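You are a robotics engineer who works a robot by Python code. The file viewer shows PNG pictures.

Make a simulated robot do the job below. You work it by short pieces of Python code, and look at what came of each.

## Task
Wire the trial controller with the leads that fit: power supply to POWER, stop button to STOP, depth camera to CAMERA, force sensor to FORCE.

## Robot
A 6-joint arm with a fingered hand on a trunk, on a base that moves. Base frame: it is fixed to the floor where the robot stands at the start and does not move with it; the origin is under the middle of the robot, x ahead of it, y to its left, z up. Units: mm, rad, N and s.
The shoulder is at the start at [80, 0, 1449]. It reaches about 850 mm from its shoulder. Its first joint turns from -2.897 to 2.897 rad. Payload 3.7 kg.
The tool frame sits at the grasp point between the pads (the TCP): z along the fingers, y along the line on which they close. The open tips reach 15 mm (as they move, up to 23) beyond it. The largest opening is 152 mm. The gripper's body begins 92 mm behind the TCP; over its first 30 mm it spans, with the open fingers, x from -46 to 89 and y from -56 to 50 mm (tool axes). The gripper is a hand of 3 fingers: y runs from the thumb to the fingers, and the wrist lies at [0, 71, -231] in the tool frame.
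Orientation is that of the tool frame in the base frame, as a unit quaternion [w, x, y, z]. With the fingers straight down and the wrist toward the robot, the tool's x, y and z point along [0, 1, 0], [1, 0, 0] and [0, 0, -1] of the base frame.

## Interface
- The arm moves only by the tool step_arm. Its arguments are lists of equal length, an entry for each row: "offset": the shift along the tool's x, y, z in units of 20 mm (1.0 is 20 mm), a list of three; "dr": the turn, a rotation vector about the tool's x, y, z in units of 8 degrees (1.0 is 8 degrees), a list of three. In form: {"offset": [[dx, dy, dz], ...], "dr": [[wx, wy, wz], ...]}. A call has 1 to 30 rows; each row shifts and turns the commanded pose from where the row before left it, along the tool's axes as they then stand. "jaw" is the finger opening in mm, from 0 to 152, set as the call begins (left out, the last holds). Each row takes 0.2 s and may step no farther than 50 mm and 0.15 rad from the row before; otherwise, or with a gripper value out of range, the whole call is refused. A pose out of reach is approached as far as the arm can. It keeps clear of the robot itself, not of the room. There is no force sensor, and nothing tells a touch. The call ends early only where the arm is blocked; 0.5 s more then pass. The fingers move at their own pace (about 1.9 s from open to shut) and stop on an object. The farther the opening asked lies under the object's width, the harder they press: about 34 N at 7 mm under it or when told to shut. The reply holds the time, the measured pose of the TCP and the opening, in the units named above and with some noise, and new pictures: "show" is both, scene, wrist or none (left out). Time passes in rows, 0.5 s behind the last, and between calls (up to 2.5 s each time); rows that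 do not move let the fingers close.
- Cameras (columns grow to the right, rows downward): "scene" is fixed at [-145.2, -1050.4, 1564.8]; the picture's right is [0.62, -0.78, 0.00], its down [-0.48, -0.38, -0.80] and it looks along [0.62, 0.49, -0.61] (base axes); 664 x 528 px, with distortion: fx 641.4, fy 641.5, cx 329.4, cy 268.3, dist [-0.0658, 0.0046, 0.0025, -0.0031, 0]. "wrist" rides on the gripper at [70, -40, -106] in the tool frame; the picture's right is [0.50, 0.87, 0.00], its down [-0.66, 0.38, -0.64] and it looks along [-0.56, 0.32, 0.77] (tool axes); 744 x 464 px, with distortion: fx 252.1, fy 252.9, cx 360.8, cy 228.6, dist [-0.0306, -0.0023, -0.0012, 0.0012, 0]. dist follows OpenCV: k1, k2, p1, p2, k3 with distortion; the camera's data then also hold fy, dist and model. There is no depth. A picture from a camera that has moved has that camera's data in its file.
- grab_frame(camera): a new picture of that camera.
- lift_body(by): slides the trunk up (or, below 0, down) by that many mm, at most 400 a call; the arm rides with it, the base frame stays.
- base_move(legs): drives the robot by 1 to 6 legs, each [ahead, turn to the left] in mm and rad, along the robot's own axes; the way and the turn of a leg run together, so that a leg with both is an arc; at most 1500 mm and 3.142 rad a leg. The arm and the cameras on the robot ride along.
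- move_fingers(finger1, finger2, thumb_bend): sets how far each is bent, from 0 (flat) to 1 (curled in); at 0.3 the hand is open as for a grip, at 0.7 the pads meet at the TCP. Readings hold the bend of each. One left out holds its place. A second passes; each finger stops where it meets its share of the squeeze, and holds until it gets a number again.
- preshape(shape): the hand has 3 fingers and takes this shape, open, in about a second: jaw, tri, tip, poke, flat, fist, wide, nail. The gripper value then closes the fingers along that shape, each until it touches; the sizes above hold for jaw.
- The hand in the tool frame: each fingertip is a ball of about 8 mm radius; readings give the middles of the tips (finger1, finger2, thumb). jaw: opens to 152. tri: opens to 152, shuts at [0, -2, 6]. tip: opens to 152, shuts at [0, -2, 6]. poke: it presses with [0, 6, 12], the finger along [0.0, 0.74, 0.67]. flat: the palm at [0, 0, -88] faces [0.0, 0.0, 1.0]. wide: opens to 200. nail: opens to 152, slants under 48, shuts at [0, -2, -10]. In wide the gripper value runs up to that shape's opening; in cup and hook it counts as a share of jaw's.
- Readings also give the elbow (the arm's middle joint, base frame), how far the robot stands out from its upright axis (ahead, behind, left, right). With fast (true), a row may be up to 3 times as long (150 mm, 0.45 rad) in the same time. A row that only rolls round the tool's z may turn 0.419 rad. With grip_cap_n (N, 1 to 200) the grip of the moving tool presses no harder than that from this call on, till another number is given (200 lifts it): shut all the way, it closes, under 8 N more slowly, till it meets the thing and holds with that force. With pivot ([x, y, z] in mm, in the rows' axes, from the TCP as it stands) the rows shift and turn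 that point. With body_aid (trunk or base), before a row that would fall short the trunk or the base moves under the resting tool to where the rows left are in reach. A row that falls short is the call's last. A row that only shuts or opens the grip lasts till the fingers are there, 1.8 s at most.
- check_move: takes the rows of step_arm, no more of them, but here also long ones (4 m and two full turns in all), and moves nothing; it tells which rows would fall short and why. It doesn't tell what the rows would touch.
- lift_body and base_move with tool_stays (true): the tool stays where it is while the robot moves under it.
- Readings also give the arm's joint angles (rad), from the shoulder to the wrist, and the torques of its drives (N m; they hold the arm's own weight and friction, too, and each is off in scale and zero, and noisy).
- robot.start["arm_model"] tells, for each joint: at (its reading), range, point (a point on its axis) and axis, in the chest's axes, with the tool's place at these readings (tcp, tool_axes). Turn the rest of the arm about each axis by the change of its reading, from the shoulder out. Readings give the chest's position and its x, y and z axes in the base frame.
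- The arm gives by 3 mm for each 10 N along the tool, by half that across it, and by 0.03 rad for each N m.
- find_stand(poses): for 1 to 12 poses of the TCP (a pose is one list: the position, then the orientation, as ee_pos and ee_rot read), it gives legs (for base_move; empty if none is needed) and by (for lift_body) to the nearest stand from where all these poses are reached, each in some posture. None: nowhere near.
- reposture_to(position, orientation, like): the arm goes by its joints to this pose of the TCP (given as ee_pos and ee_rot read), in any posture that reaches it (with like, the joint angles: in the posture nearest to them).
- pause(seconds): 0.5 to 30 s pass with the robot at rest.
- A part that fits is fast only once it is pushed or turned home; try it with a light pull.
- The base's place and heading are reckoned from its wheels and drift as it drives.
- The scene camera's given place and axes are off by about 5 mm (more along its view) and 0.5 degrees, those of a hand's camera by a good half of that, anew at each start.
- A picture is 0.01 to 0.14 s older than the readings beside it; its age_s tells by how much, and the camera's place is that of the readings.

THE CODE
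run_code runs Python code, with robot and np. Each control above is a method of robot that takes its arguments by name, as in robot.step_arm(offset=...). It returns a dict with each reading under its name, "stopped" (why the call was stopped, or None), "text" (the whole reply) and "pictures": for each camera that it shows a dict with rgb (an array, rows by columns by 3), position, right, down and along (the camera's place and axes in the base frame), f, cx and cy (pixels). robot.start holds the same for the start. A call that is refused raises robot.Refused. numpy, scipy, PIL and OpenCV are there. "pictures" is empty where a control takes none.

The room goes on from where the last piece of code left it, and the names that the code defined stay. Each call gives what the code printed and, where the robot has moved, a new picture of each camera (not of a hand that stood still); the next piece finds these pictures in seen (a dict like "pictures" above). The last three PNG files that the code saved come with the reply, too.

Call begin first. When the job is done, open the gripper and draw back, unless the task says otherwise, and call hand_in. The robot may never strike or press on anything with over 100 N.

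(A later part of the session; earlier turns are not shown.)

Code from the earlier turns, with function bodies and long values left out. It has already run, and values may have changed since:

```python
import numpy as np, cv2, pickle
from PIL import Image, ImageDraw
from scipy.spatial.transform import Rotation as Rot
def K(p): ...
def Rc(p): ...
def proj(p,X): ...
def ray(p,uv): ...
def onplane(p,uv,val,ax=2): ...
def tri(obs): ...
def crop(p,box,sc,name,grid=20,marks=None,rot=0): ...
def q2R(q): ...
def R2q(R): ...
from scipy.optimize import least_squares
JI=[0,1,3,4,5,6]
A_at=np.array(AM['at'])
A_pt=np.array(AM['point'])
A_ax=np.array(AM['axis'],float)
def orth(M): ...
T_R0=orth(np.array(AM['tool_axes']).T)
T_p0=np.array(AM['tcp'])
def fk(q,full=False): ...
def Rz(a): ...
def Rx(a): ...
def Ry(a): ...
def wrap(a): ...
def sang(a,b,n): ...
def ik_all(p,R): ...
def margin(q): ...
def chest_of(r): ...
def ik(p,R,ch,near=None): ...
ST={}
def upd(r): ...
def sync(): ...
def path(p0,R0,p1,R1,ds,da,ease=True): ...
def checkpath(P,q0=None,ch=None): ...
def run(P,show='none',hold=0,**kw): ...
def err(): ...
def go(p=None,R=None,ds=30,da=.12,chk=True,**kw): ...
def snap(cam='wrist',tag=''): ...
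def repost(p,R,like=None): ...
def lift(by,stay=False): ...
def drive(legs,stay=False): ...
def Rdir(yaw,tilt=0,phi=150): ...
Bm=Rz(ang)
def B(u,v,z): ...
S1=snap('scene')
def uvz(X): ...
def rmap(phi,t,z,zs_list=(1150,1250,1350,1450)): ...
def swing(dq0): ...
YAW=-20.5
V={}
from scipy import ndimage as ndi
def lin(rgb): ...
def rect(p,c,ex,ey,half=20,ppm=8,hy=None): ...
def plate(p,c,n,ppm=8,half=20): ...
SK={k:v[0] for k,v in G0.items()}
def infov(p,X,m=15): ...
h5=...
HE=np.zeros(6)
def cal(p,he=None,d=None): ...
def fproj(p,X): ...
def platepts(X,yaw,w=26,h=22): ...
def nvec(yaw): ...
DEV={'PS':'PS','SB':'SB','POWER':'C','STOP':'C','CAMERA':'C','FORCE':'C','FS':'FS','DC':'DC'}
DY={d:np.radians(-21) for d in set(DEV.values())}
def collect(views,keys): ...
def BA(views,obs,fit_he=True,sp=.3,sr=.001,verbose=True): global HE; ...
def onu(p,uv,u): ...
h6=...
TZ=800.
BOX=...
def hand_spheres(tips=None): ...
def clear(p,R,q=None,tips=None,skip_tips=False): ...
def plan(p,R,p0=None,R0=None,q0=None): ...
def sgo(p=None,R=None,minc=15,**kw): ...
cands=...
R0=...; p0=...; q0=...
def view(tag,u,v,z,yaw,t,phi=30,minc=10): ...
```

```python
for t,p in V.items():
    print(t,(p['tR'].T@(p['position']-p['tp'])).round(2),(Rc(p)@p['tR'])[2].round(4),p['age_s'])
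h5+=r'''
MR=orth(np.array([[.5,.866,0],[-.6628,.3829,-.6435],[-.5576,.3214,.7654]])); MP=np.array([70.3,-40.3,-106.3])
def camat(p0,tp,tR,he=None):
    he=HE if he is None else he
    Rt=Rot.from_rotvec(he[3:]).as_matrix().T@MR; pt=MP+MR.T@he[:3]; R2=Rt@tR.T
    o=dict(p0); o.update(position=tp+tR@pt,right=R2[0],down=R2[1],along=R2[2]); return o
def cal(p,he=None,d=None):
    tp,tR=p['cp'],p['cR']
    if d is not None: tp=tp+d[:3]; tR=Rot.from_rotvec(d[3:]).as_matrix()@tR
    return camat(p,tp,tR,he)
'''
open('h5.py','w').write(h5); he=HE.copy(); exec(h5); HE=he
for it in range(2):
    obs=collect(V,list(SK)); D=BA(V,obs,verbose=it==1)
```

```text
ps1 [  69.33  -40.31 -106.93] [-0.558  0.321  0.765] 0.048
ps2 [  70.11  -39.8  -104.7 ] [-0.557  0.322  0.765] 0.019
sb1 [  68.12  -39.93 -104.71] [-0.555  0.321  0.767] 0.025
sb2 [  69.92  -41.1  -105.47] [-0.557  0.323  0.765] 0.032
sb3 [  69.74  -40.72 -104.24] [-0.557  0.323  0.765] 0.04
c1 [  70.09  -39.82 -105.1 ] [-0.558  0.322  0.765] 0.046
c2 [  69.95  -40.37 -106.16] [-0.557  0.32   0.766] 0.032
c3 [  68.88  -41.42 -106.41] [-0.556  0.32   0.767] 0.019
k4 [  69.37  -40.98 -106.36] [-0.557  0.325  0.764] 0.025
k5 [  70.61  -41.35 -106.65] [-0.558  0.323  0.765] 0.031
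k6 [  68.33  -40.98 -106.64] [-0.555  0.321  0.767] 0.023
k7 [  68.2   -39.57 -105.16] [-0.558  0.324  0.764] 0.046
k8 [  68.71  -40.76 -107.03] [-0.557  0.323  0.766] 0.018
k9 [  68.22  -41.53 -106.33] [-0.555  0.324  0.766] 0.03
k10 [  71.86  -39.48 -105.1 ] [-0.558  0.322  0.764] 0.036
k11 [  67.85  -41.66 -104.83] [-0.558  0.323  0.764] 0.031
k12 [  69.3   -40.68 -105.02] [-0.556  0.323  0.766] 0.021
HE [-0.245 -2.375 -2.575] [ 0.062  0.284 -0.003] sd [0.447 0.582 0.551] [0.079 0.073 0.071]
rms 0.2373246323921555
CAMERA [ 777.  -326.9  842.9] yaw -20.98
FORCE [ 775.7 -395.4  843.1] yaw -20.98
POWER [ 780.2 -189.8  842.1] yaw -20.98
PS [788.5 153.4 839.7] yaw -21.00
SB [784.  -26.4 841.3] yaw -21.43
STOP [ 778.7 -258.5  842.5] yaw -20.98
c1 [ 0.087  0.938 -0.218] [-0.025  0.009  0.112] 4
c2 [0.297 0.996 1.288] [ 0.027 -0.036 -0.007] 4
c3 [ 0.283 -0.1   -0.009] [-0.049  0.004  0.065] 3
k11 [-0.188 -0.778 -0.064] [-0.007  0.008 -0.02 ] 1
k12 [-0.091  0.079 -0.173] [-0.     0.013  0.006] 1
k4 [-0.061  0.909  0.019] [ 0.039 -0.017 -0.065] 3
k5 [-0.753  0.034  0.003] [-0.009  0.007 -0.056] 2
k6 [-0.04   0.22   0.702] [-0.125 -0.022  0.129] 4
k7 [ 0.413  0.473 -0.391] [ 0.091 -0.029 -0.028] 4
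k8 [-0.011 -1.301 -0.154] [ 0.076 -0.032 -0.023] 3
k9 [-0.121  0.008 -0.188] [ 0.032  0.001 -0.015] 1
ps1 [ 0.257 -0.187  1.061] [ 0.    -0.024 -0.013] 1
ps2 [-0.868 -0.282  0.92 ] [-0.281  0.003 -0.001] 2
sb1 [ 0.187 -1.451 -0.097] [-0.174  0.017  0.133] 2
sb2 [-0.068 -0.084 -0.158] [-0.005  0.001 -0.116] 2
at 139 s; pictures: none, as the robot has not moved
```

```python
def meas(k,p): 
    d=plate(cal(p),SK[k],nvec(DY[DEV[k]])); return d
view('t0',700,-200,860,10,50)
for i in range(3):
    r=upd(robot.pause(seconds=0.5)); p=snap(); d=meas('POWER',p); print(r['ee_pos'],r['ee_rot'],r['joint angles'],p['position'],p['along'],d['hole'])
c0=ST['cp'].copy()
for dv,dz in ((1,0),(2,0),(3,0),(2,0),(1,0),(0,0),(0,1),(0,2),(0,3),(0,2),(0,1),(0,0),(20,0),(0,0),(-20,0),(0,0),(0,20),(0,0)):
    r=go(c0+B(0,dv,dz),hold=2); p=snap(); d=meas('POWER',p); print(dv,dz,'read-cmd',uvz(ST['p']-ST['cp']),'cam',uvz(p['position']-cal(p)['position']),'seen',((d['X']-SK['POWER'])@Bm).round(2),r['joint torques'])
```

```text
t0 (array([-0.79,  0.53, -1.  ]), array([-0.14, -0.05,  0.13])) [ 0.48  0.46  0.    1.19  0.74 -1.67  0.18]
[588.2, -427.5, 859.0] [0.146, 0.893, 0.155, 0.397] [0.48, 0.463, 0.0, 1.187, 0.744, -1.672, 0.182] [ 546.5 -348.9  956.7] [ 0.275 -0.618 -0.737] [407.948 142.367]
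[588.1, -427.5, 858.9] [0.146, 0.893, 0.155, 0.397] [0.48, 0.463, 0.0, 1.187, 0.744, -1.672, 0.182] [ 546.4 -348.9  956.6] [ 0.275 -0.618 -0.737] [408.129 142.346]
[588.1, -427.5, 858.9] [0.146, 0.893, 0.155, 0.397] [0.48, 0.463, 0.0, 1.187, 0.744, -1.672, 0.182] [ 546.4 -348.9  956.6] [ 0.275 -0.618 -0.737] [408.077 142.322]
1 0 read-cmd [ 0.5  0.4 -0.6] cam [-1.1 -2.3 -3.6] seen [-0.02 -1.36 -0.45] [-0.21, 12.22, 0.47, 6.06, 0.76, 0.11, -0.09]
2 0 read-cmd [ 0.4 -0.7 -0.5] cam [-1.2 -3.5 -3.6] seen [-0.   -0.31 -0.56] [-0.12, 11.57, 0.37, 5.98, 0.74, 0.13, -0.07]
3 0 read-cmd [-1.1 -0.1  0.3] cam [-1.9 -3.7 -3.5] seen [-0.02 -1.07 -0.33] [-0.48, 11.76, 0.56, 5.54, 0.8, 0.12, -0.08]
2 0 read-cmd [-3.1  0.6 -0.1] cam [-2.1 -3.3 -3.6] seen [-0.01 -0.85  0.09] [-0.31, 11.33, -0.1, 6.02, 0.76, 0.13, -0.01]
1 0 read-cmd [-0.4 -0.8 -2. ] cam [-3.  -4.1 -3.6] seen [-0.01 -0.79  0.68] [0.27, 11.88, -0.13, 5.76, 0.74, 0.13, -0.05]
0 0 read-cmd [-1.9 -0.4  0.1] cam [-1.5 -3.4 -2.7] seen [-0.02 -1.53 -0.09] [-0.11, 11.53, 0.44, 5.94, 0.75, 0.17, -0.02]
0 1 read-cmd [ 0.2  0.  -0.7] cam [-2.  -2.4 -3.4] seen [-0.02 -1.45  0.1 ] [-0.02, 11.99, -0.05, 5.71, 0.77, 0.15, -0.06]
0 2 read-cmd [-1.2  1.1 -0.3] cam [-1.  -3.3 -3.7] seen [-0.02 -1.35 -0.27] [-0.33, 12.23, 0.38, 5.9, 0.8, 0.12, -0.08]
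0 3 read-cmd [-1.1  0.4  0.4] cam [-1.8 -3.7 -2.5] seen [-0.02 -1.28 -0.35] [-0.14, 11.57, 0.17, 5.84, 0.72, 0.16, -0.13]
0 2 read-cmd [-1.3 -1.3  0.6] cam [-2.3 -2.4 -4. ] seen [-0.02 -1.28 -0.23] [-0.16, 12.18, 0.24, 5.7, 0.72, 0.12, -0.03]
0 1 read-cmd [-1.2 -1.3  1.7] cam [-2.2 -2.4 -2.9] seen [-0.02 -1.26 -1.35] [-0.13, 11.85, 0.34, 5.65, 0.76, 0.11, -0.04]
0 0 read-cmd [-0.7  0.6  0.5] cam [-0.8 -2.5 -3. ] seen [-0.04 -2.31 -1.04] [-0.38, 11.78, 0.53, 5.93, 0.74, 0.19, -0.03]
20 0 read-cmd [ 0.3  1.3 -0.3] cam [-1.3 -1.9 -2.4] seen [-0.04 -2.32 -1.4 ] [-0.41, 11.56, 0.38, 5.74, 0.78, 0.27, -0.11]
0 0 read-cmd [-1.2  0.7 -1.2] cam [-1.1 -2.4 -4.6] seen [-0.03 -2.04  0.03] [-0.53, 11.29, 0.41, 6.13, 0.65, 0.19, -0.03]
-20 0 read-cmd [-2.6 -1.  -0.2] cam [-1.4 -3.5 -2.9] seen [-0.03 -1.93  0.63] [-0.4, 11.44, 0.1, 5.6, 0.77, 0.13, -0.04]
0 0 read-cmd [-1.8  0.2  0.6] cam [-2.1 -3.1 -2.5] seen [-0.02 -1.32  0.5 ] [-0.31, 11.77, 0.71, 5.78, 0.72, 0.08, -0.12]
0 20 read-cmd [-2.1 -0.5 -0.8] cam [-3.3 -2.9 -3.4] seen [-0.02 -1.22  1.42] [0.52, 12.09, -0.01, 6.0, 0.83, 0.07, -0.07]
0 0 read-cmd [-1.3  1.2 -0.2] cam [-0.6 -3.1 -4. ] seen [-0.02 -1.4   0.21] [-0.42, 11.94, 0.06, 6.19, 0.74, 0.15, 0.02]
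at 158 s; pictures: scene, wrist
```

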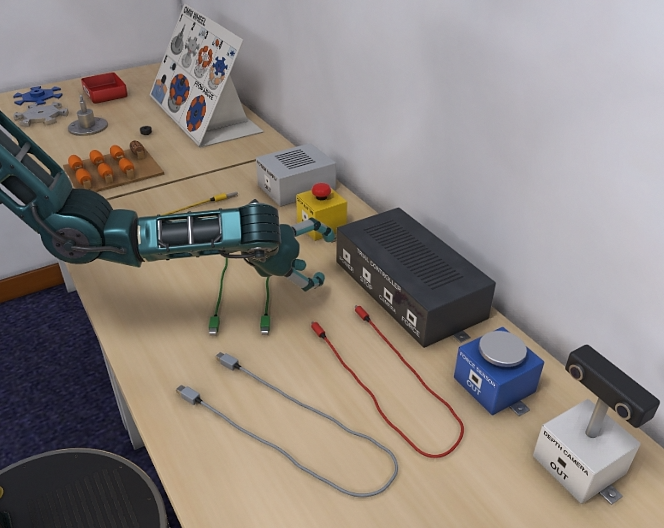

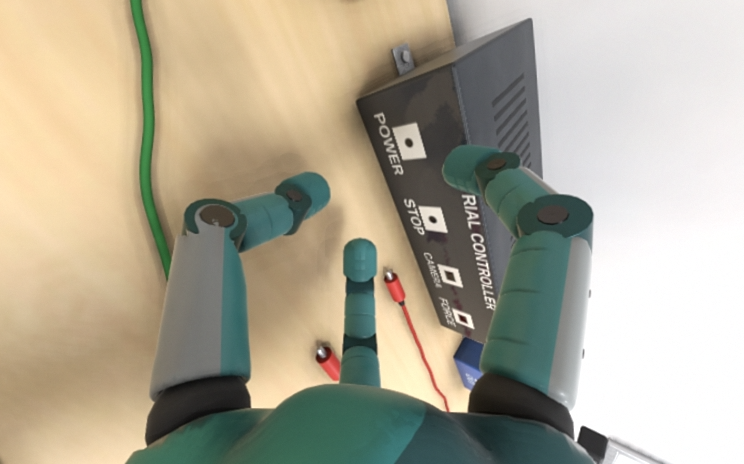

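```python
h7=r'''
from scipy.spatial import ConvexHull
def cyl(x0,x1,r0,r1=None,n=40):
    r1=r0 if r1 is None else r1; a=np.linspace(0,2*np.pi,n,endpoint=False)
    return np.vstack([np.c_[np.full(n,x0),r0*np.cos(a),r0*np.sin(a)],np.c_[np.full(n,x1),r1*np.cos(a),r1*np.sin(a)]])
def boxp(x0,x1,w,h): return np.array([[x,y*w/2,z*h/2] for x in (x0,x1) for y in (-1,1) for z in (-1,1)],float)
def rbox(x0,x1,w,h,c=.6): return np.vstack([boxp(x0+c,x1-c,w,h-2*c),boxp(x0+c,x1-c,w-2*c,h),boxp(x0,x1,w-2*c,h-2*c)])
def parts(d):
    "plug frame: origin at body front, x along pin"
    if d['k']=='round':
        return {'body':np.vstack([cyl(-d['L']+.5,-.5,d['W']/2),cyl(-d['L'],0,d['W']/2-.5)]),'pin':np.vstack([cyl(0,d['l']-1.5,d['w']/2),cyl(d['l']-1.5,d['l'],d['w']/2,d['w']/2-1.2)]),'rel':cyl(-d['L']-10,-d['L'],2.6,4)}
    return {'body':rbox(-d['L'],0,d['W'],d['H']),'pin':boxp(0,d['l'],d['w'],d['h']),'rel':cyl(-d['L']-10,-d['L'],2.6,4)}
def hull2(p,X):
    uv=fproj(p,X); h=ConvexHull(uv); return uv[h.vertices],h.equations
def sdist(p,X,xy):
    _,eq=hull2(p,X); return (xy@eq[:,:2].T+eq[:,2]).max(1)
def chroma(rgb,col):
    f=rgb.astype(np.float32); r,g,b=f[...,0],f[...,1],f[...,2]; s=r+g+b+30
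    if col=='yellow': return (np.minimum(r,g)-b)/s
    if col=='red': return (r-g)/s
    if col=='green': return (g-np.maximum(r,b))/s
    if col=='grey': return (b-r)/s
def tealmask(rgb,dil=2):
    f=ndi.gaussian_filter(rgb.astype(np.float32),(.6,.6,0)); r,g,b=f[...,0],f[...,1],f[...,2]; s=r+g+b+10
    m=((g-r)/s>.07)&((b-r)/s>.07)
    return ndi.binary_dilation(ndi.binary_opening(m),iterations=dil)
def pose(x):  # x: pos3, yaw, pitch(up +), roll
    return np.array(x[:3]),Rz(x[3])@Ry(-x[4])@Rx(x[5])
def place(P,x):
    t,R=pose(x); return P@R.T+t
def draw(p,d,x,box=None,sc=8,name=None,extra=None,m=18):
    H=[hull2(p,place(P,x))[0] for P in parts(d).values()]
    if box is None:
        A=np.vstack(H); box=(A[:,0].min()-m,A[:,1].min()-m,A[:,0].max()+m,A[:,1].max()+m)
    box=[int(v) for v in box]; im=crop(p,box,sc,None,marks=extra); dr=ImageDraw.Draw(im)
    for h in H:
        q=(h-box[:2]+.5)*sc; dr.line([tuple(v) for v in np.vstack([q,q[:1]])],fill=(0,0,255),width=1)
    if name: im.save(name)
    return im
def tile(ims,name,W=1500):
    x=y=0;h=0;pos=[]
    for im in ims:
        if x+im.width>W and x>0: x=0;y+=h;h=0
        pos.append((x,y));x+=im.width+2;h=max(h,im.height+2)
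    o=Image.new('RGB',(max(p[0]+i.width for p,i in zip(pos,ims)),y+h))
    for im,p in zip(ims,pos): o.paste(im,p)
    o.save(name)
def edges(p,d,x,part,rng=3.,occl=True,step=1.5):
    "measured edge points on the silhouette of a part"
    Pp=parts(d); h,eq=hull2(p,place(Pp[part],x)); h=np.vstack([h,h[:1]]); seg=np.linalg.norm(np.diff(h,axis=0),axis=1); cs=np.r_[0,np.cumsum(seg)]
    ss=np.arange(0,cs[-1],step); xy=np.c_[np.interp(ss,cs,h[:,0]),np.interp(ss,cs,h[:,1])]; nn=eq[(xy@eq[:,:2].T+eq[:,2]).argmax(1),:2]
    keep=np.ones(len(xy),bool)
    for o in Pp:
        if o!=part: keep&=sdist(p,place(Pp[o],x),xy)>1.5
    if 'teal' not in p: p['teal']=tealmask(p['rgb'],1)
    img=p['rgb'].astype(np.float32); rr=np.arange(-rng-1.5,rng+1.51,.25); out=[]
    for c,n in zip(xy[keep],nn[keep]):
        Q=c+rr[:,None]*n
        if Q.min()<1 or Q[:,0].max()>img.shape[1]-2 or Q[:,1].max()>img.shape[0]-2: continue
        if occl and p['teal'][np.round(Q[:,1]).astype(int),np.round(Q[:,0]).astype(int)][np.abs(rr)<=2.].any(): continue
        t=np.array([-n[1],n[0]]); f=np.mean([[ndi.map_coordinates(img[...,j],[Q[:,1]+t[1]*k,Q[:,0]+t[0]*k],order=1) for j in range(3)] for k in (-.7,0,.7)],0).T
        df=np.gradient(ndi.gaussian_filter1d(f,2,axis=0),axis=0); dc=df-df.mean(1,keepdims=True)
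        g=np.sqrt((dc**2).sum(1)+(.25 if part=='body' else .5)*df.mean(1)**2*3)
        gw=g*np.exp(-.5*(rr/(rng*.9))**2); gw[np.abs(rr)>rng]=0; k=gw.argmax()
        if g[k]<1.2: continue
        sl=slice(max(0,k-5),k+6); w=np.clip(g[sl]-.5*g[k],0,None); out.append(c+n*(rr[sl]@w/w.sum()))
    return np.array(out).reshape(-1,2)
def fitplug(cams,d,x,free=(0,1,3),dims=(),prior=None,rngs=(4,2.5,1.5),use=('body','pin'),shift=0,verbose=True):
    d=dict(d); x=np.array(x,float); free=list(free); sh=np.zeros((len(cams),3))
    def mv(p,s): 
        o=dict(p); o['position']=p['position']+s; return o
    for rng in rngs:
        for p in cams:
            if 'teal' not in p: p['teal']=tealmask(p['rgb'],1)
        E=[[edges(mv(p,s),d,x,pt,rng) for pt in use] for p,s in zip(cams,sh)]
        def un(y):
            xx=x.copy(); xx[free]=y[:len(free)]; dd=dict(d); dd.update(zip(dims,y[len(free):len(free)+len(dims)]))
            return xx,dd,(y[len(free)+len(dims):].reshape(-1,3) if shift else sh)
        def f(y):
            xx,dd,s_=un(y); Pp=parts(dd); r=[sdist(mv(p,s),place(Pp[pt],xx),e)/.4 for p,s,ee in zip(cams,s_,E) for pt,e in zip(use,ee) if len(e)]
            if prior is not None: r.append(np.atleast_1d(prior(xx,dd))*3)
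            if shift: r.append(s_.ravel()/shift)
            return np.concatenate(r)
        y0=np.r_[x[free],[d[k] for k in dims],sh.ravel() if shift else []]
        s=least_squares(f,y0,loss='soft_l1',x_scale='jac',diff_step=None); x,d,sh=un(s.x)
    if verbose: print('  fit n',[[len(e) for e in ee] for ee in E],'med res %.2f px'%(np.median(np.abs(s.fun))*.4))
    return x,d,[mv(p,s) for p,s in zip(cams,sh)],E
def px2(p,front,rear,z):
    a,b=onplane(p,[front,rear],z); return np.r_[a,np.arctan2(*(a-b)[[1,0]]),0,0]
def show(x): return '%s yaw %.1f pitch %.1f roll %.1f'%(uvz(x[:3]),np.degrees(x[3])-YAW,np.degrees(x[4]),np.degrees(x[5]))
'''
open('h7.py','w').write(h7); exec(h7)
C={t:cal(V[t],None,D.get(t)) for t in V}
print(tri([(C['ps1'],(231,72)),(C['ps2'],(277,77.5)),(C['k12'],(241,32))]))
PD={'yellow':dict(k='round',L=28,W=14,l=26,w=6.35)}
x=px2(C['ps1'],(231,72),(175,83),809); print(show(x))
cams=[C[t] for t in ('ps1','ps2','k12')]
x,d,cams,E=fitplug(cams,PD['yellow'],x,free=(0,1,2,3,4),dims=('L','W','l','w'),shift=.6,rngs=(7,4,2.5,1.5)); print(show(x),d)
tile([draw(p,d,x,sc=6,extra=np.vstack(e)) for p,e in zip(cams,E)],'a.png')
```

```text
(array([723.156, -58.689, 810.594]), [array([-0.6,  0. ]), array([0.2, 0.2]), array([ 0.3, -0.1])])
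[700.4 193.3 809. ] yaw -2.9 pitch 0.0 roll 0.0
  fit n [[86, 59], [84, 55], [99, 66]] med res 0.11 px
[697.4 193.2 810.3] yaw -2.7 pitch 0.3 roll 0.0 {'k': 'round', 'L': np.float64(26.964143143305407), 'W': np.float64(13.380142229006225), 'l': np.float64(28.477936997899455), 'w': np.float64(5.848222319632878)}
at 158 s; pictures: a.png
```

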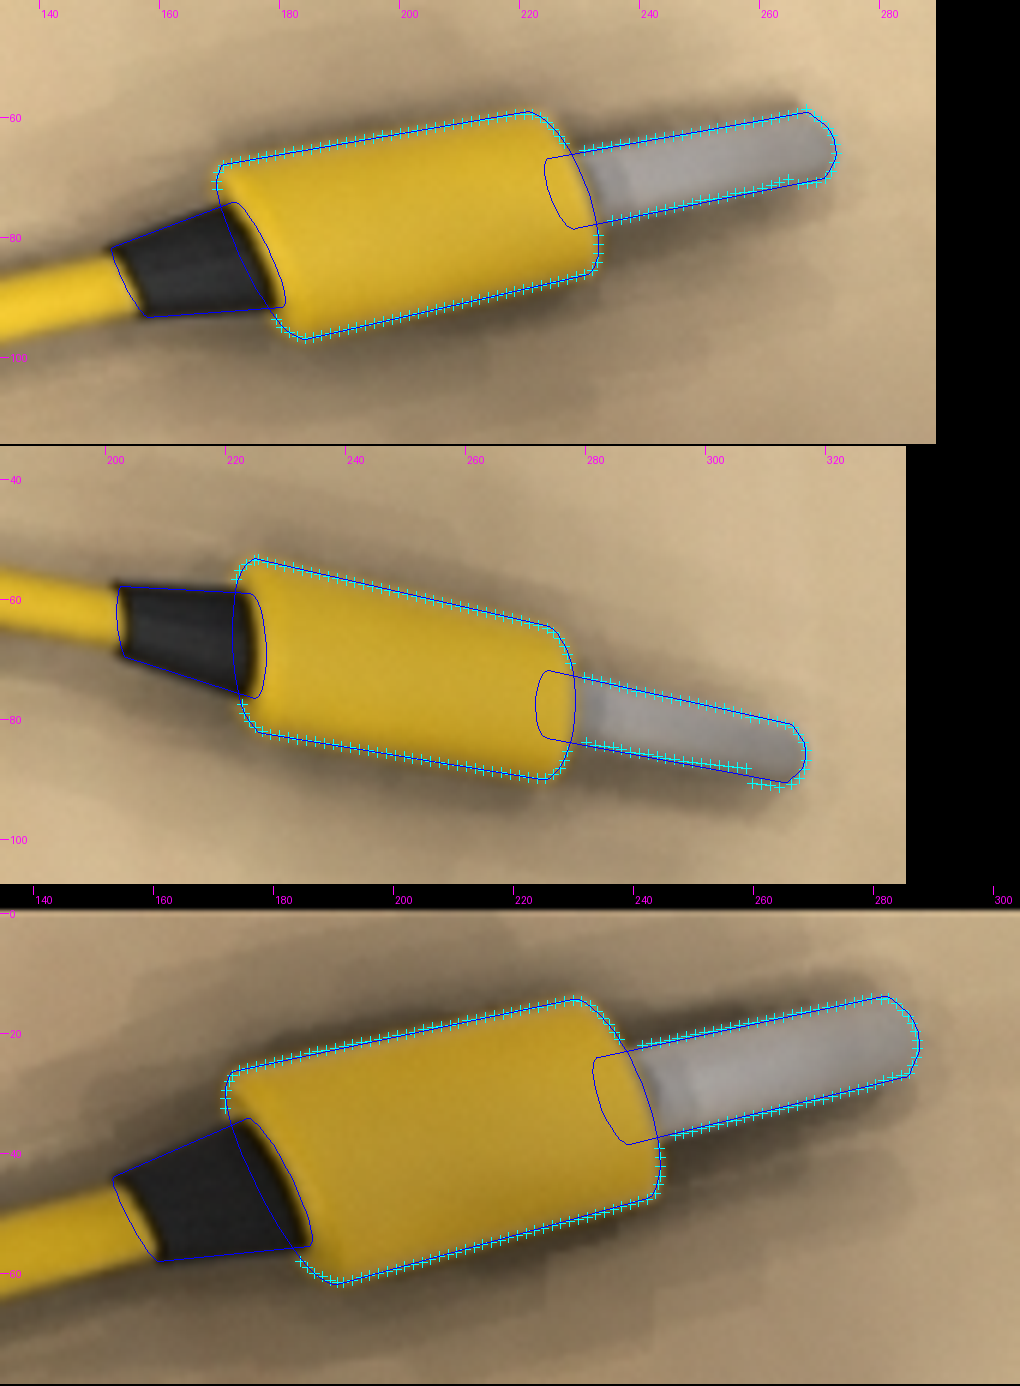

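```python
ims=[]
for t,k in (('c1','POWER'),('k7','POWER'),('k8','SB'),('sb1','SB'),('ps2','PS'),('k11','PS')):
    p=C[t]; d=plate(p,SK[k],nvec(DY[DEV[k]])); ex=np.cross([0,0,-1.],nvec(DY[DEV[k]]))
    im=rect(p,d['X'],ex,np.array([0,0,-1.]),half=48,ppm=5,hy=50)
    g=ndi.gaussian_filter1d(im[:,150:330].mean(1),2,axis=0); dg=np.linalg.norm(np.gradient(g,axis=0),axis=1)
    print(t,k,d.get('size'),'bottom',(dg[420:].argmax()+420-250)/5,'top',(dg[:120].argmax()-250)/5)
    ims.append(Image.fromarray(np.clip(im,0,255).astype(np.uint8)))
tile(ims,'a.png')
```

```text
c1 POWER (np.float64(25.760043278356225), np.float64(22.1460101123229)) bottom 37.2 top -47.8
k7 POWER (np.float64(25.88935340083689), np.float64(22.58664717902432)) bottom 37.0 top -42.6
k8 SB None bottom 37.0 top -34.2
sb1 SB (np.float64(26.052550218985196), np.float64(22.43458387808305)) bottom 38.0 top -29.8
ps2 PS None bottom 36.6 top -30.8
k11 PS None bottom 36.8 top -31.0
at 158 s; pictures: a.png
```

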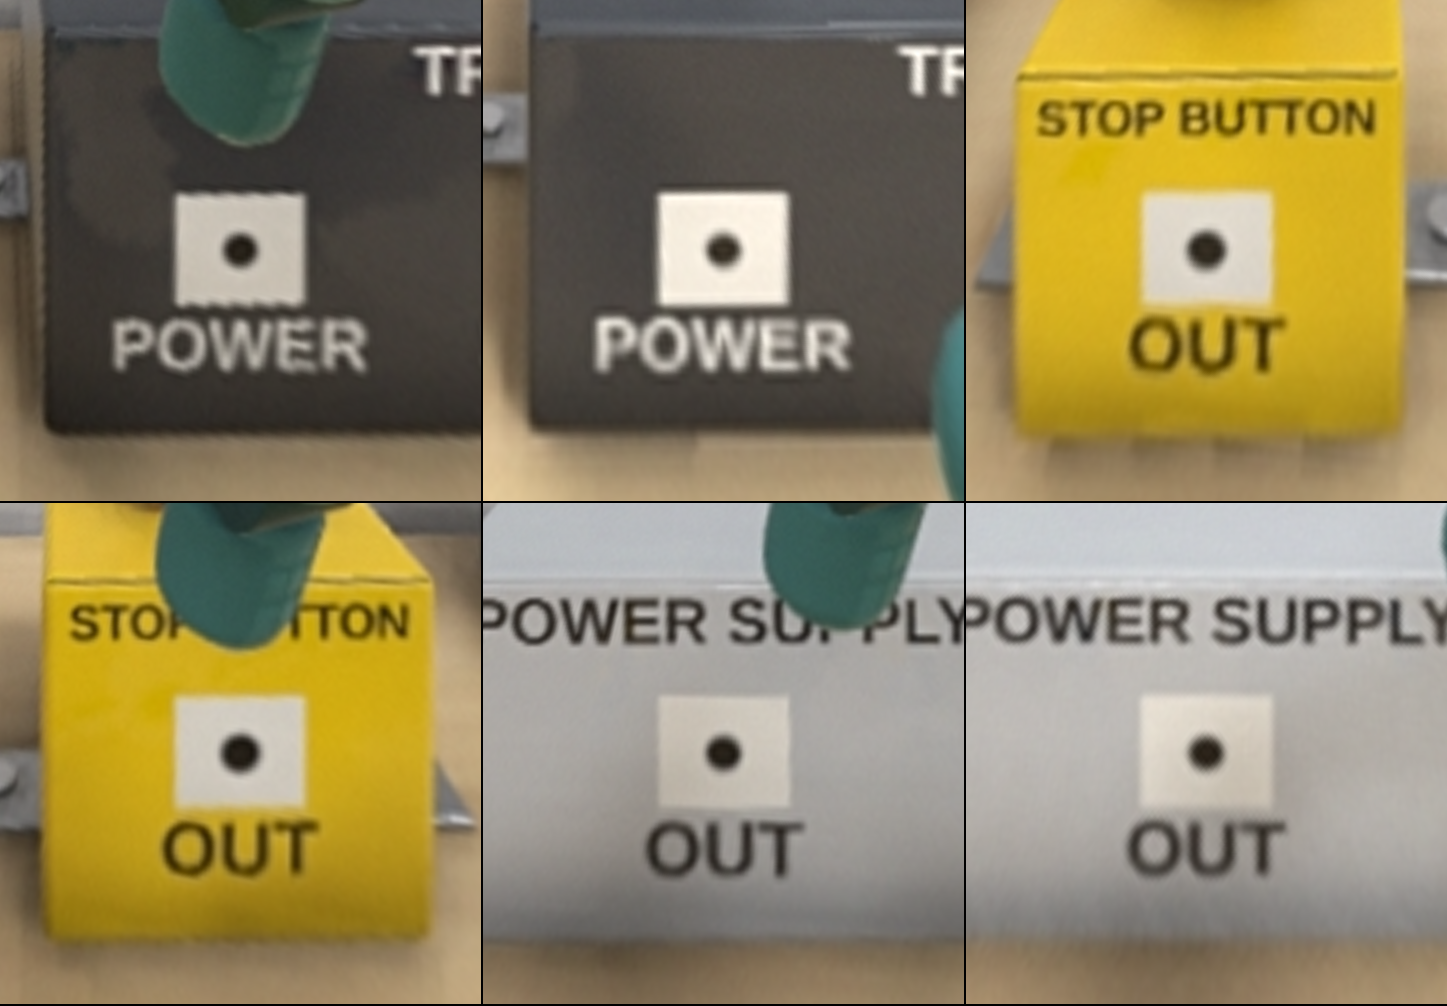

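```python
TZ=804.
PD['yellow']=d=dict(k='round',L=27,W=13.4,l=28.5,w=6.0)
print(uvz(onplane(C['k8'],[(113,226),(108,262)],810.7)))
A30=np.array([np.cos(np.radians(30)),.5,0])
def pinch_t(W): return -A30*(W+15)/1.732/2+np.array([0,0,6.])
def grasp_pose(x,d,th=45,back=17,up=0):
    R=Rdir(np.degrees(x[3]),th,30); c=np.array(x[:3])-back*nvec(x[3]); c[2]=TZ+8.3+up
    return c-R@pinch_t(d['W']),R
def bend_for(gap): return .66-((gap+16)/1.732-16)/193
p=C['k8']; crop(p,(0,170,200,330),5,'a.png')
sgo(B(660,-100,900),Rdir(YAW,45,30))
r=upd(robot.move_fingers(finger1=0.0,finger2=bend_for(22),thumb_bend=bend_for(22)))
sgo(B(680,105,860),Rdir(YAW,45,30),hold=2); print(ST['r']['fingertips'],ST['q'])
V['y0']=snap()
```

```text
[[723.7 147.6 810.7]
 [692.  144.4 810.7]]
[[99.8, 57.0, -12.8], [-21.4, 12.3, 6.7], [-0.2, -24.0, 5.8]] [-0.323  0.291  0.     1.515  0.464 -1.29   1.108]
at 163 s; pictures: scene, wrist, a.png
```

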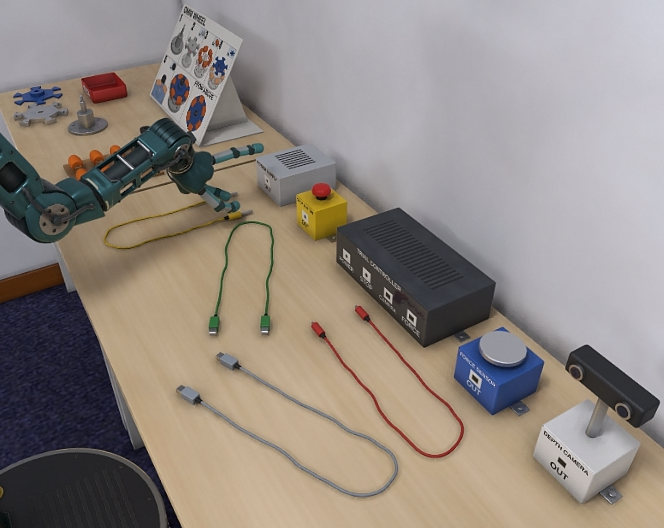

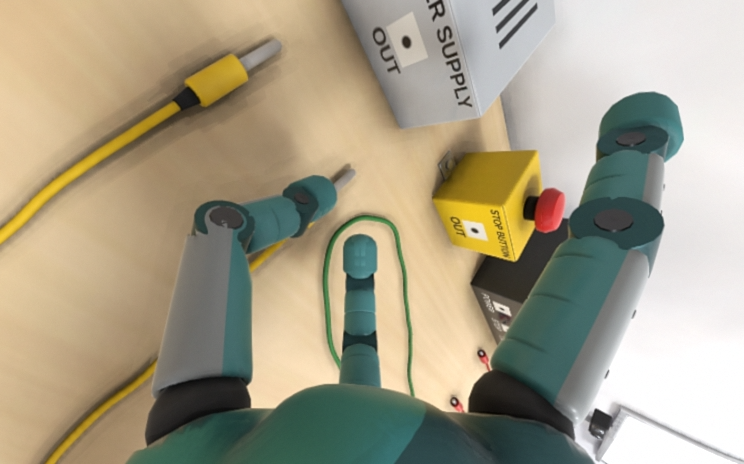

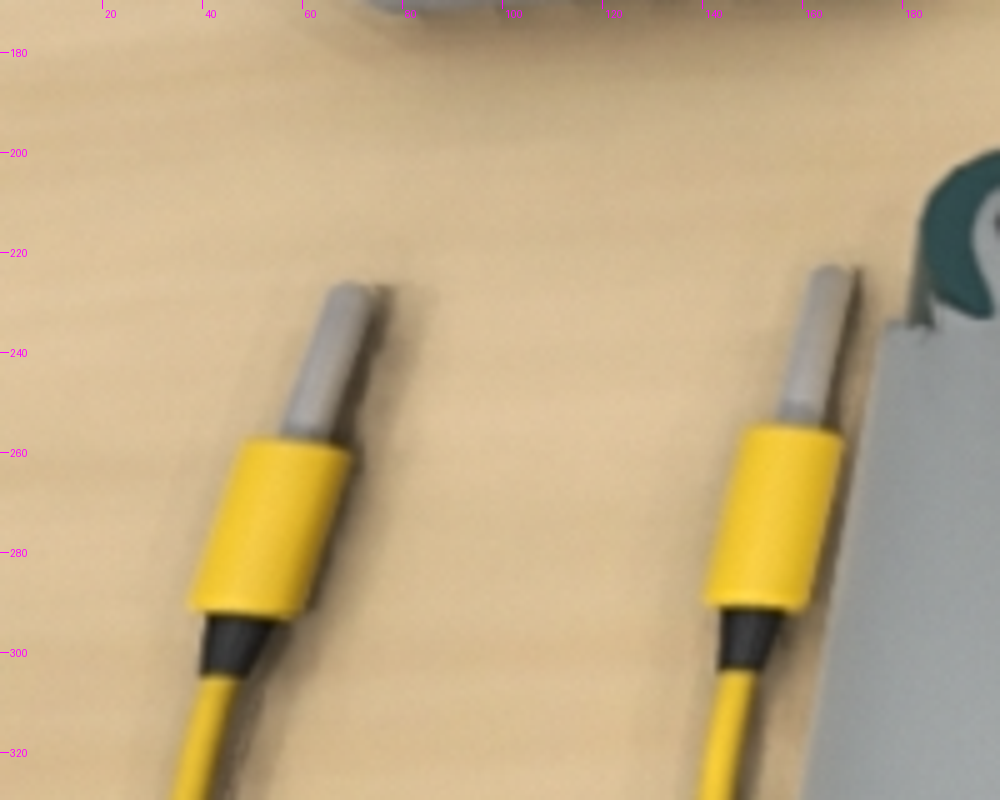

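```python
x=px2(C['k8'],(158,256),(150,289),810.7); print(show(x))
sgo(B(645,107,840),Rdir(YAW,45,30),hold=2); p=cal(snap()); print(ST['r']['fingertips'])
x,_,cams,E=fitplug([p],d,x,rngs=(7,4,2.5,1.5)); print(show(x))
x2,_,_,_=fitplug([p],d,x,free=(0,1,2,3,4),rngs=(1.5,)); print(show(x2))
draw(p,d,x,name='a.png',extra=np.vstack(E[0]))
```

```text
[693.4 102.2 810.7] yaw -4.0 pitch 0.0 roll 0.0
Traceback (most recent call last):
  File "code33", line 3, in <module>
    sgo(B(645,107,840),Rdir(YAW,45,30),hold=2); p=cal(snap()); print(ST['r']['fingertips'])
    ~~~^^^^^^^^^^^^^^^^^^^^^^^^^^^^^^^^^^^^^^^
RuntimeError: unsafe (np.float64(0.7263459952319664), np.float64(14.006321146457367), array([-0.353,  0.189,  0.   ,  1.58 ,  0.458, -1.242,  1.119]))
at 163 s; pictures: none, as the robot has not moved
```

```python
sgo(B(645,107,840),Rdir(YAW,45,30),hold=2,minc=8); p=cal(snap()); print(ST['r']['fingertips'])
x,_,cams,E=fitplug([p],d,x,rngs=(7,4,2.5,1.5)); print(show(x))
x2,_,_,_=fitplug([p],d,x,free=(0,1,2,3,4),rngs=(1.5,)); print(show(x2))
draw(p,d,x,name='a.png',extra=np.vstack(E[0]))
```

```text
[[99.8, 57.0, -12.8], [-21.4, 12.3, 6.7], [-0.2, -24.0, 5.8]]
  fit n [[60, 32]] med res 0.33 px
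[690.  105.4 810.7] yaw -6.8 pitch 0.0 roll 0.0
  fit n [[61, 37]] med res 0.20 px
[690.8 105.3 809.5] yaw -5.0 pitch -0.2 roll 0.0
at 164 s; pictures: scene, wrist, a.png
```

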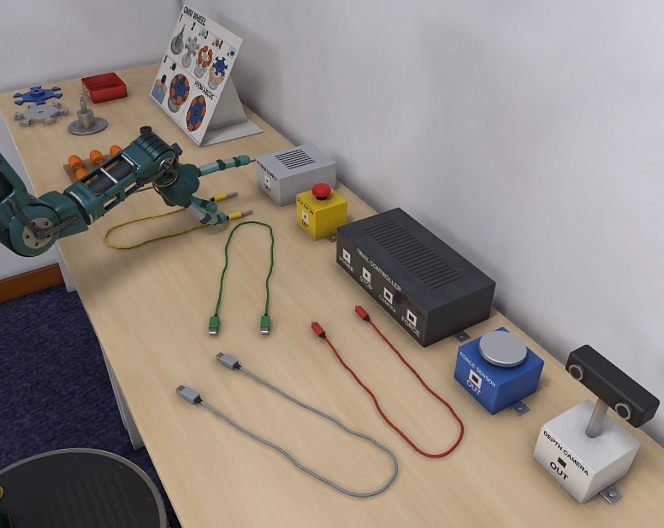

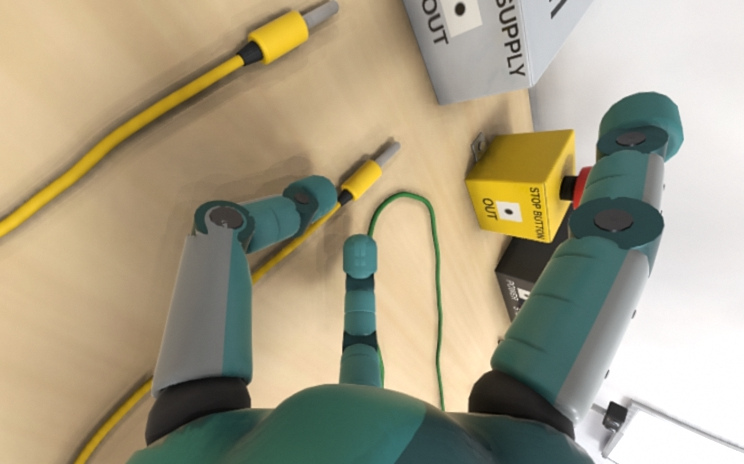

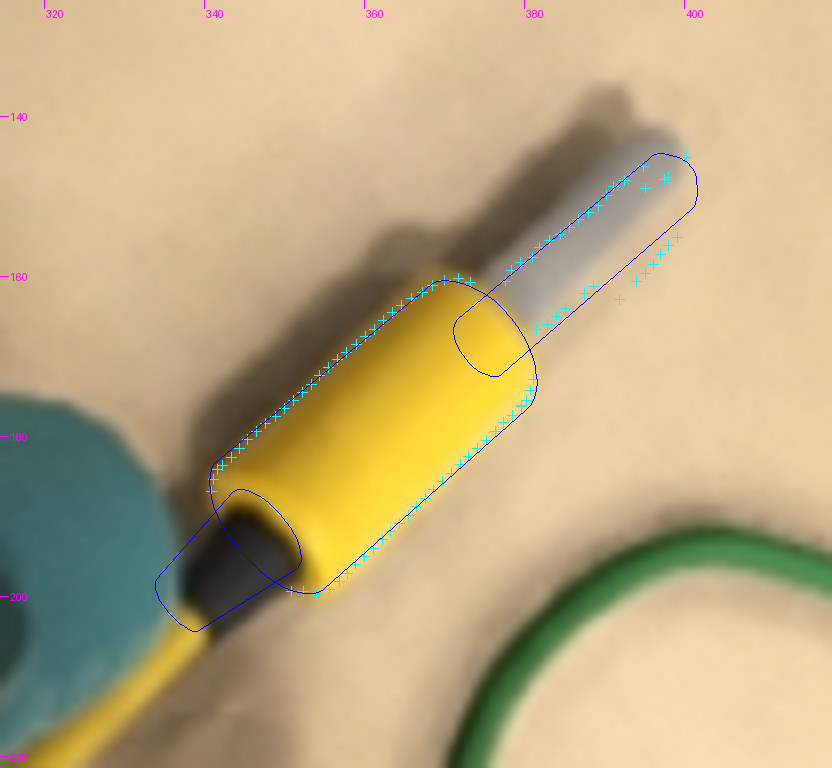

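```python
h7=h7.replace("(.25 if part=='body' else .5)*df.mean(1)**2*3","(LW[part])*df.mean(1)**2*3").replace("def cyl(","LW={'body':.08,'pin':.08,'rel':1.}\ndef cyl(",1)
open('h7.py','w').write(h7); exec(h7)
def fit2(cams,d,x,free=(0,1,3),**kw):
    x,_,_,_=fitplug(cams,d,x,free=free,rngs=(7,4,2.5),use=('body',),verbose=False,**kw)
    return fitplug(cams,d,x,free=free,rngs=(2.5,1.5,1.5),**kw)
x,_,cams,E=fit2([p],d,x); print(show(x))
x2,_,_,_=fitplug([p],d,x,free=(0,1,2,3,4),rngs=(1.5,)); print(show(x2))
draw(p,d,x,name='a.png',extra=np.vstack(E[0]))
```

```text
fit n [[61, 43]] med res 0.07 px
[690.  106.5 810.7] yaw -2.9 pitch 0.0 roll 0.0
  fit n [[61, 43]] med res 0.04 px
[690.6 106.  809.8] yaw -2.8 pitch 0.2 roll 0.0
at 164 s; pictures: a.png
```

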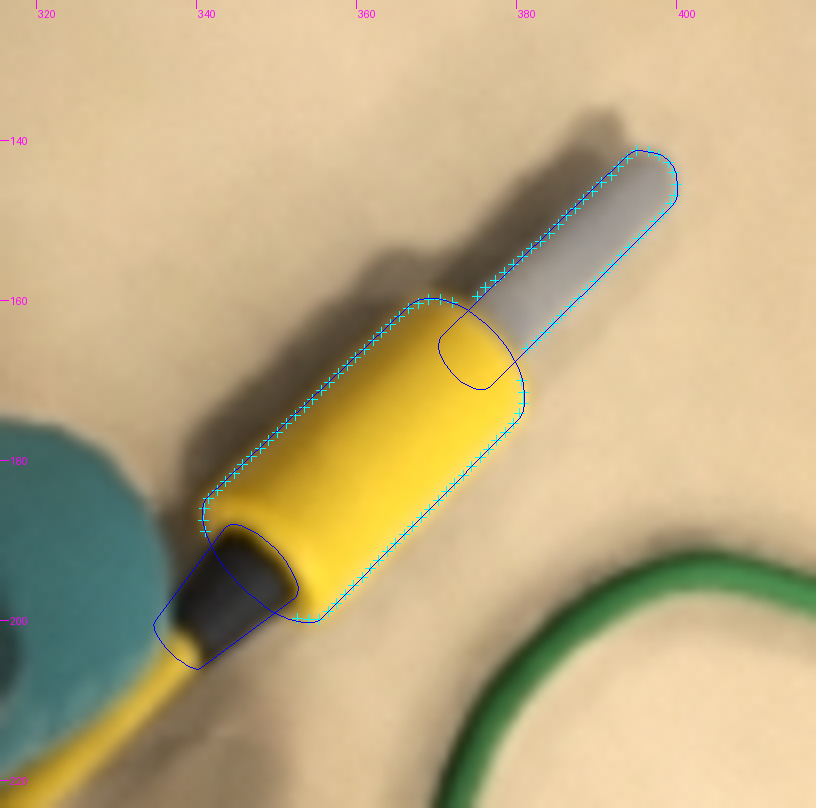

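```python
def tipsov(p,im_box=(260,110,460,310),sc=5,d=None,x=None):
    im=draw(p,d,x,box=im_box,sc=sc) if d else crop(p,im_box,sc,None)
    dr=ImageDraw.Draw(im)
    for t in p['tips']:
        X=p['cp']+p['cR']@t; uv=(proj(p,X)-im_box[:2]+.5)*sc; rad=8*252/((X-p['position'])@p['along'])*sc
        dr.ellipse([uv[0]-rad,uv[1]-rad,uv[0]+rad,uv[1]+rad],outline=(255,255,255))
    return im
pg,Rg=grasp_pose(x,d)
print(plan(pg+[0,0,5],Rg))
go(pg+[0,0,22],Rg,ds=10); go(pg+[0,0,7],Rg,ds=5,hold=2); p=cal(snap()); ps=snap('scene'); print(ST['r']['joint torques'],err())
x1,_,_,_=fitplug([p],d,x,free=(0,1),rngs=(3,1.5)); print(show(x1))
tile([tipsov(p,d=d,x=x1),crop(ps,(190,175,270,245),6,None)],'a.png')
```

```text
(np.float64(0.810629724693545), np.float64(1.3462576146672518), array([-0.349,  0.272,  0.   ,  1.415,  0.448, -1.147,  1.125]))
[0.0, 9.77, 0.07, 6.07, 0.31, 0.66, -0.08] (array([-1.25, -0.9 ,  0.46]), array([-0.22,  0.06, -0.07]))
  fit n [[53, 50]] med res 0.11 px
[691.8 107.1 810.7] yaw -2.9 pitch 0.0 roll 0.0
at 167 s; pictures: scene, wrist, a.png
```

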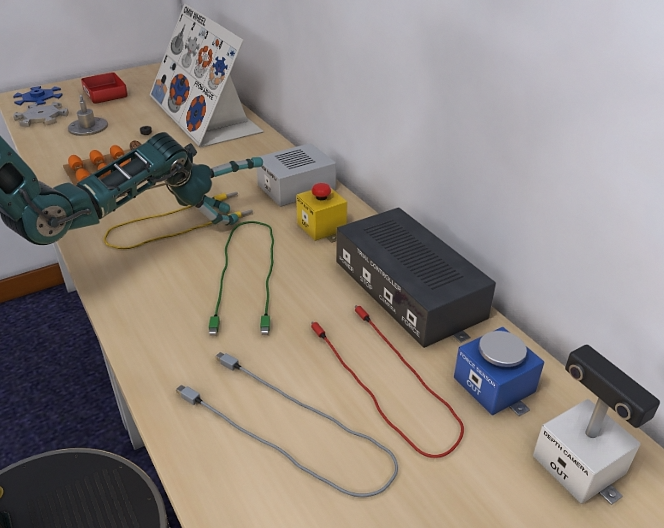

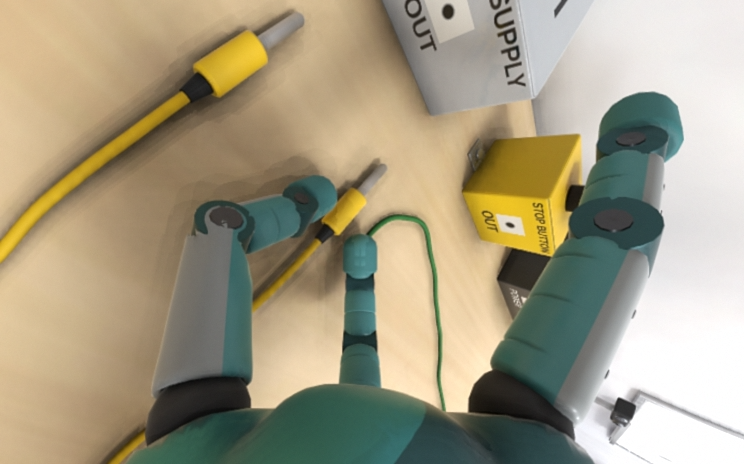

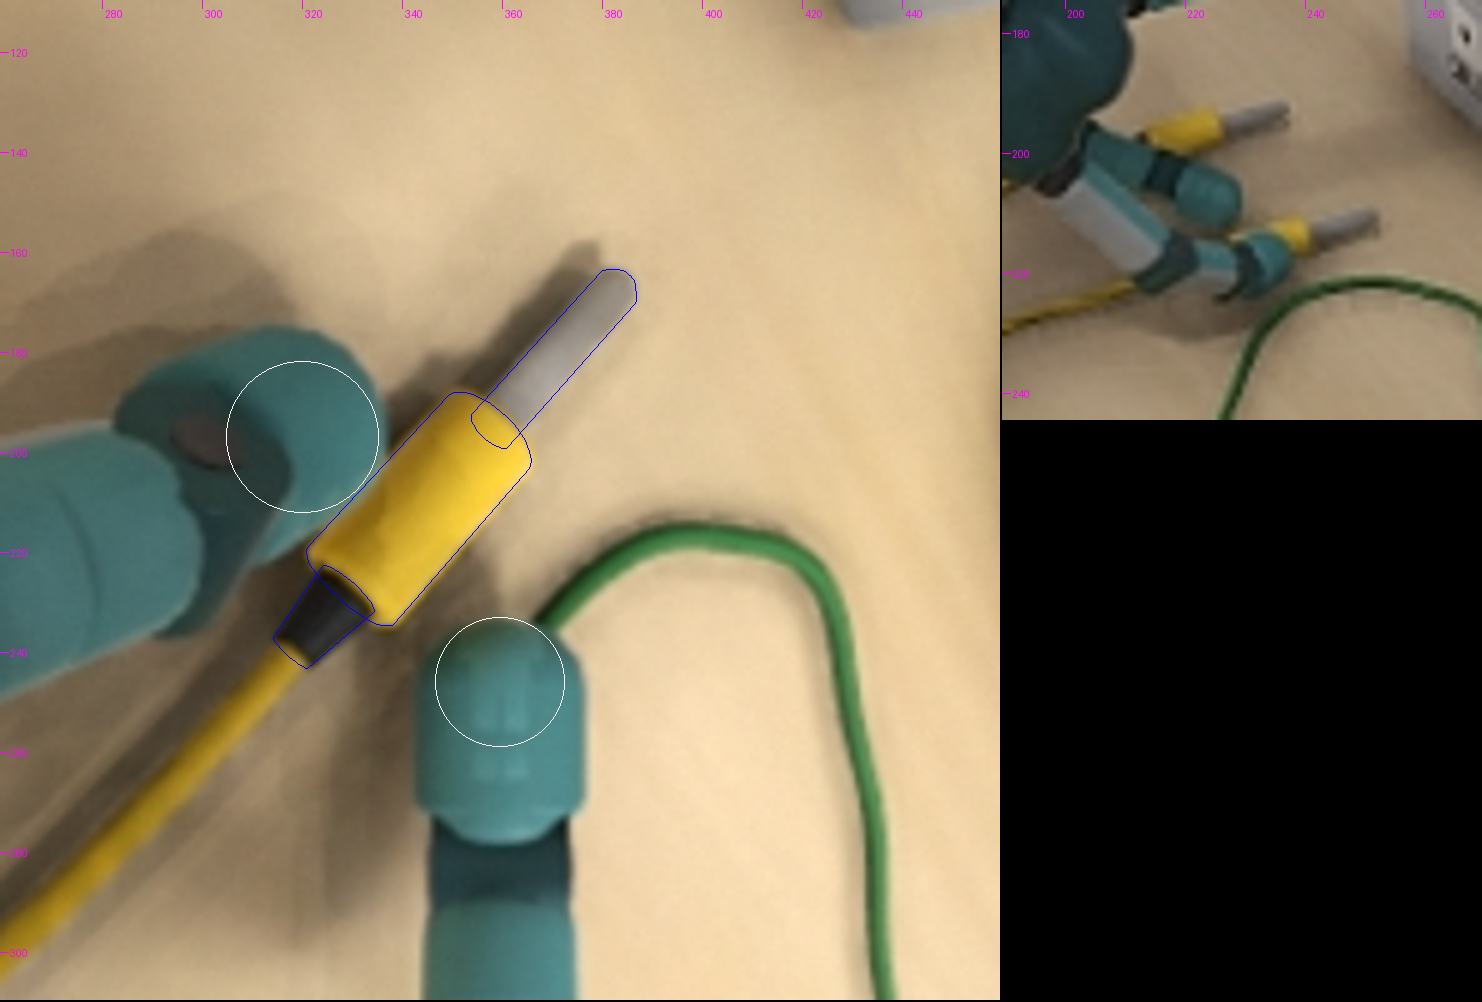

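```python
h8=r'''
TS=np.array([.25,.3,.17,.04,.035,.04])
def tau(): return np.array(ST['r']['joint torques'])[JI]
def jac(q,pt=None):
    R=np.eye(3);t=np.zeros(3);ax=[];pp=[]
    for i in JI:
        ax.append(R@A_ax[i]);pp.append(R@A_pt[i]+t)
        Ri=Rot.from_rotvec(A_ax[i]*(q[i]-A_at[i])).as_matrix(); t=t+R@(A_pt[i]-Ri@A_pt[i]);R=R@Ri
    X=R@T_p0+t+(0 if pt is None else R@T_R0@pt)
    return np.array([ST['ch'][1]@np.cross(a,X-p)/1000 for a,p in zip(ax,pp)])
def force(t0,pt=None):
    "force on the hand, bench axes"
    J=jac(ST['q'],pt); F=np.linalg.lstsq(J/TS[:,None],-(tau()-t0)/TS,rcond=None)[0]; return (F@Bm).round(1)
def gap():
    t=np.array(ST['r']['fingertips']); return round(float(np.linalg.norm(t[1]-t[2])-16),1)
def fingers(b=None,f1=None):
    kw={}
    if b is not None: kw.update(finger2=float(b),thumb_bend=float(b))
    if f1 is not None: kw.update(finger1=float(f1))
    return upd(robot.move_fingers(**kw))
'''
open('h8.py','w').write(h8); exec(h8)
x=x1; pg,Rg=grasp_pose(x,d)
go(pg+[0,0,7],Rg,hold=1)
fingers(bend_for(15)); print(gap(),ST['r']['fingertips'],ST['r']['bend'])
go(pg+[0,0,6],Rg,hold=1); t0=tau()
for h in (5,4,3,2,1,0,-1):
    go(pg+[0,0,h],Rg,hold=1); F=force(t0); print(h,F,err()[0],ST['r']['fingertips'][1:])
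    if F[2]>3: break
p=cal(snap()); x1,_,_,_=fitplug([p],d,x,free=(0,1,3),rngs=(3,1.5)); print(show(x1))
tile([tipsov(p,d=d,x=x1)],'a.png')
```

```text
16.0 [[99.8, 57.0, -12.8], [-15.6, 9.2, 6.2], [0.5, -18.4, 6.5]] [0.0, 0.65, 0.65]
5 [-1.5 -0.4  2.4] [-0.77  1.29 -0.54] [[-15.6, 9.2, 6.2], [0.5, -18.4, 6.5]]
4 [-1.3 -0.6  1.9] [-1.17  1.39  0.46] [[-15.6, 9.2, 6.2], [0.5, -18.4, 6.5]]
3 [-0.4 -0.4  1.1] [-0.77  0.69 -0.94] [[-15.6, 9.2, 6.2], [0.5, -18.4, 6.5]]
2 [-1.2 -0.6  2.5] [-0.27 -0.21 -1.24] [[-15.6, 9.2, 6.2], [0.5, -18.4, 6.5]]
1 [-0.3 -0.2  0.9] [-0.87 -1.51 -0.44] [[-15.6, 9.2, 6.2], [0.5, -18.4, 6.5]]
0 [-0.8 -0.   1.8] [-1.97  0.39 -1.34] [[-15.6, 9.2, 6.2], [0.5, -18.4, 6.5]]
-1 [-0.6 -0.3  1.9] [-0.87  1.89  0.16] [[-15.6, 9.2, 6.2], [0.2, -17.1, 5.8]]
  fit n [[47, 52]] med res 0.09 px
[692.5 107.9 810.7] yaw -2.6 pitch 0.0 roll 0.0
at 173 s; pictures: scene, wrist, a.png
```

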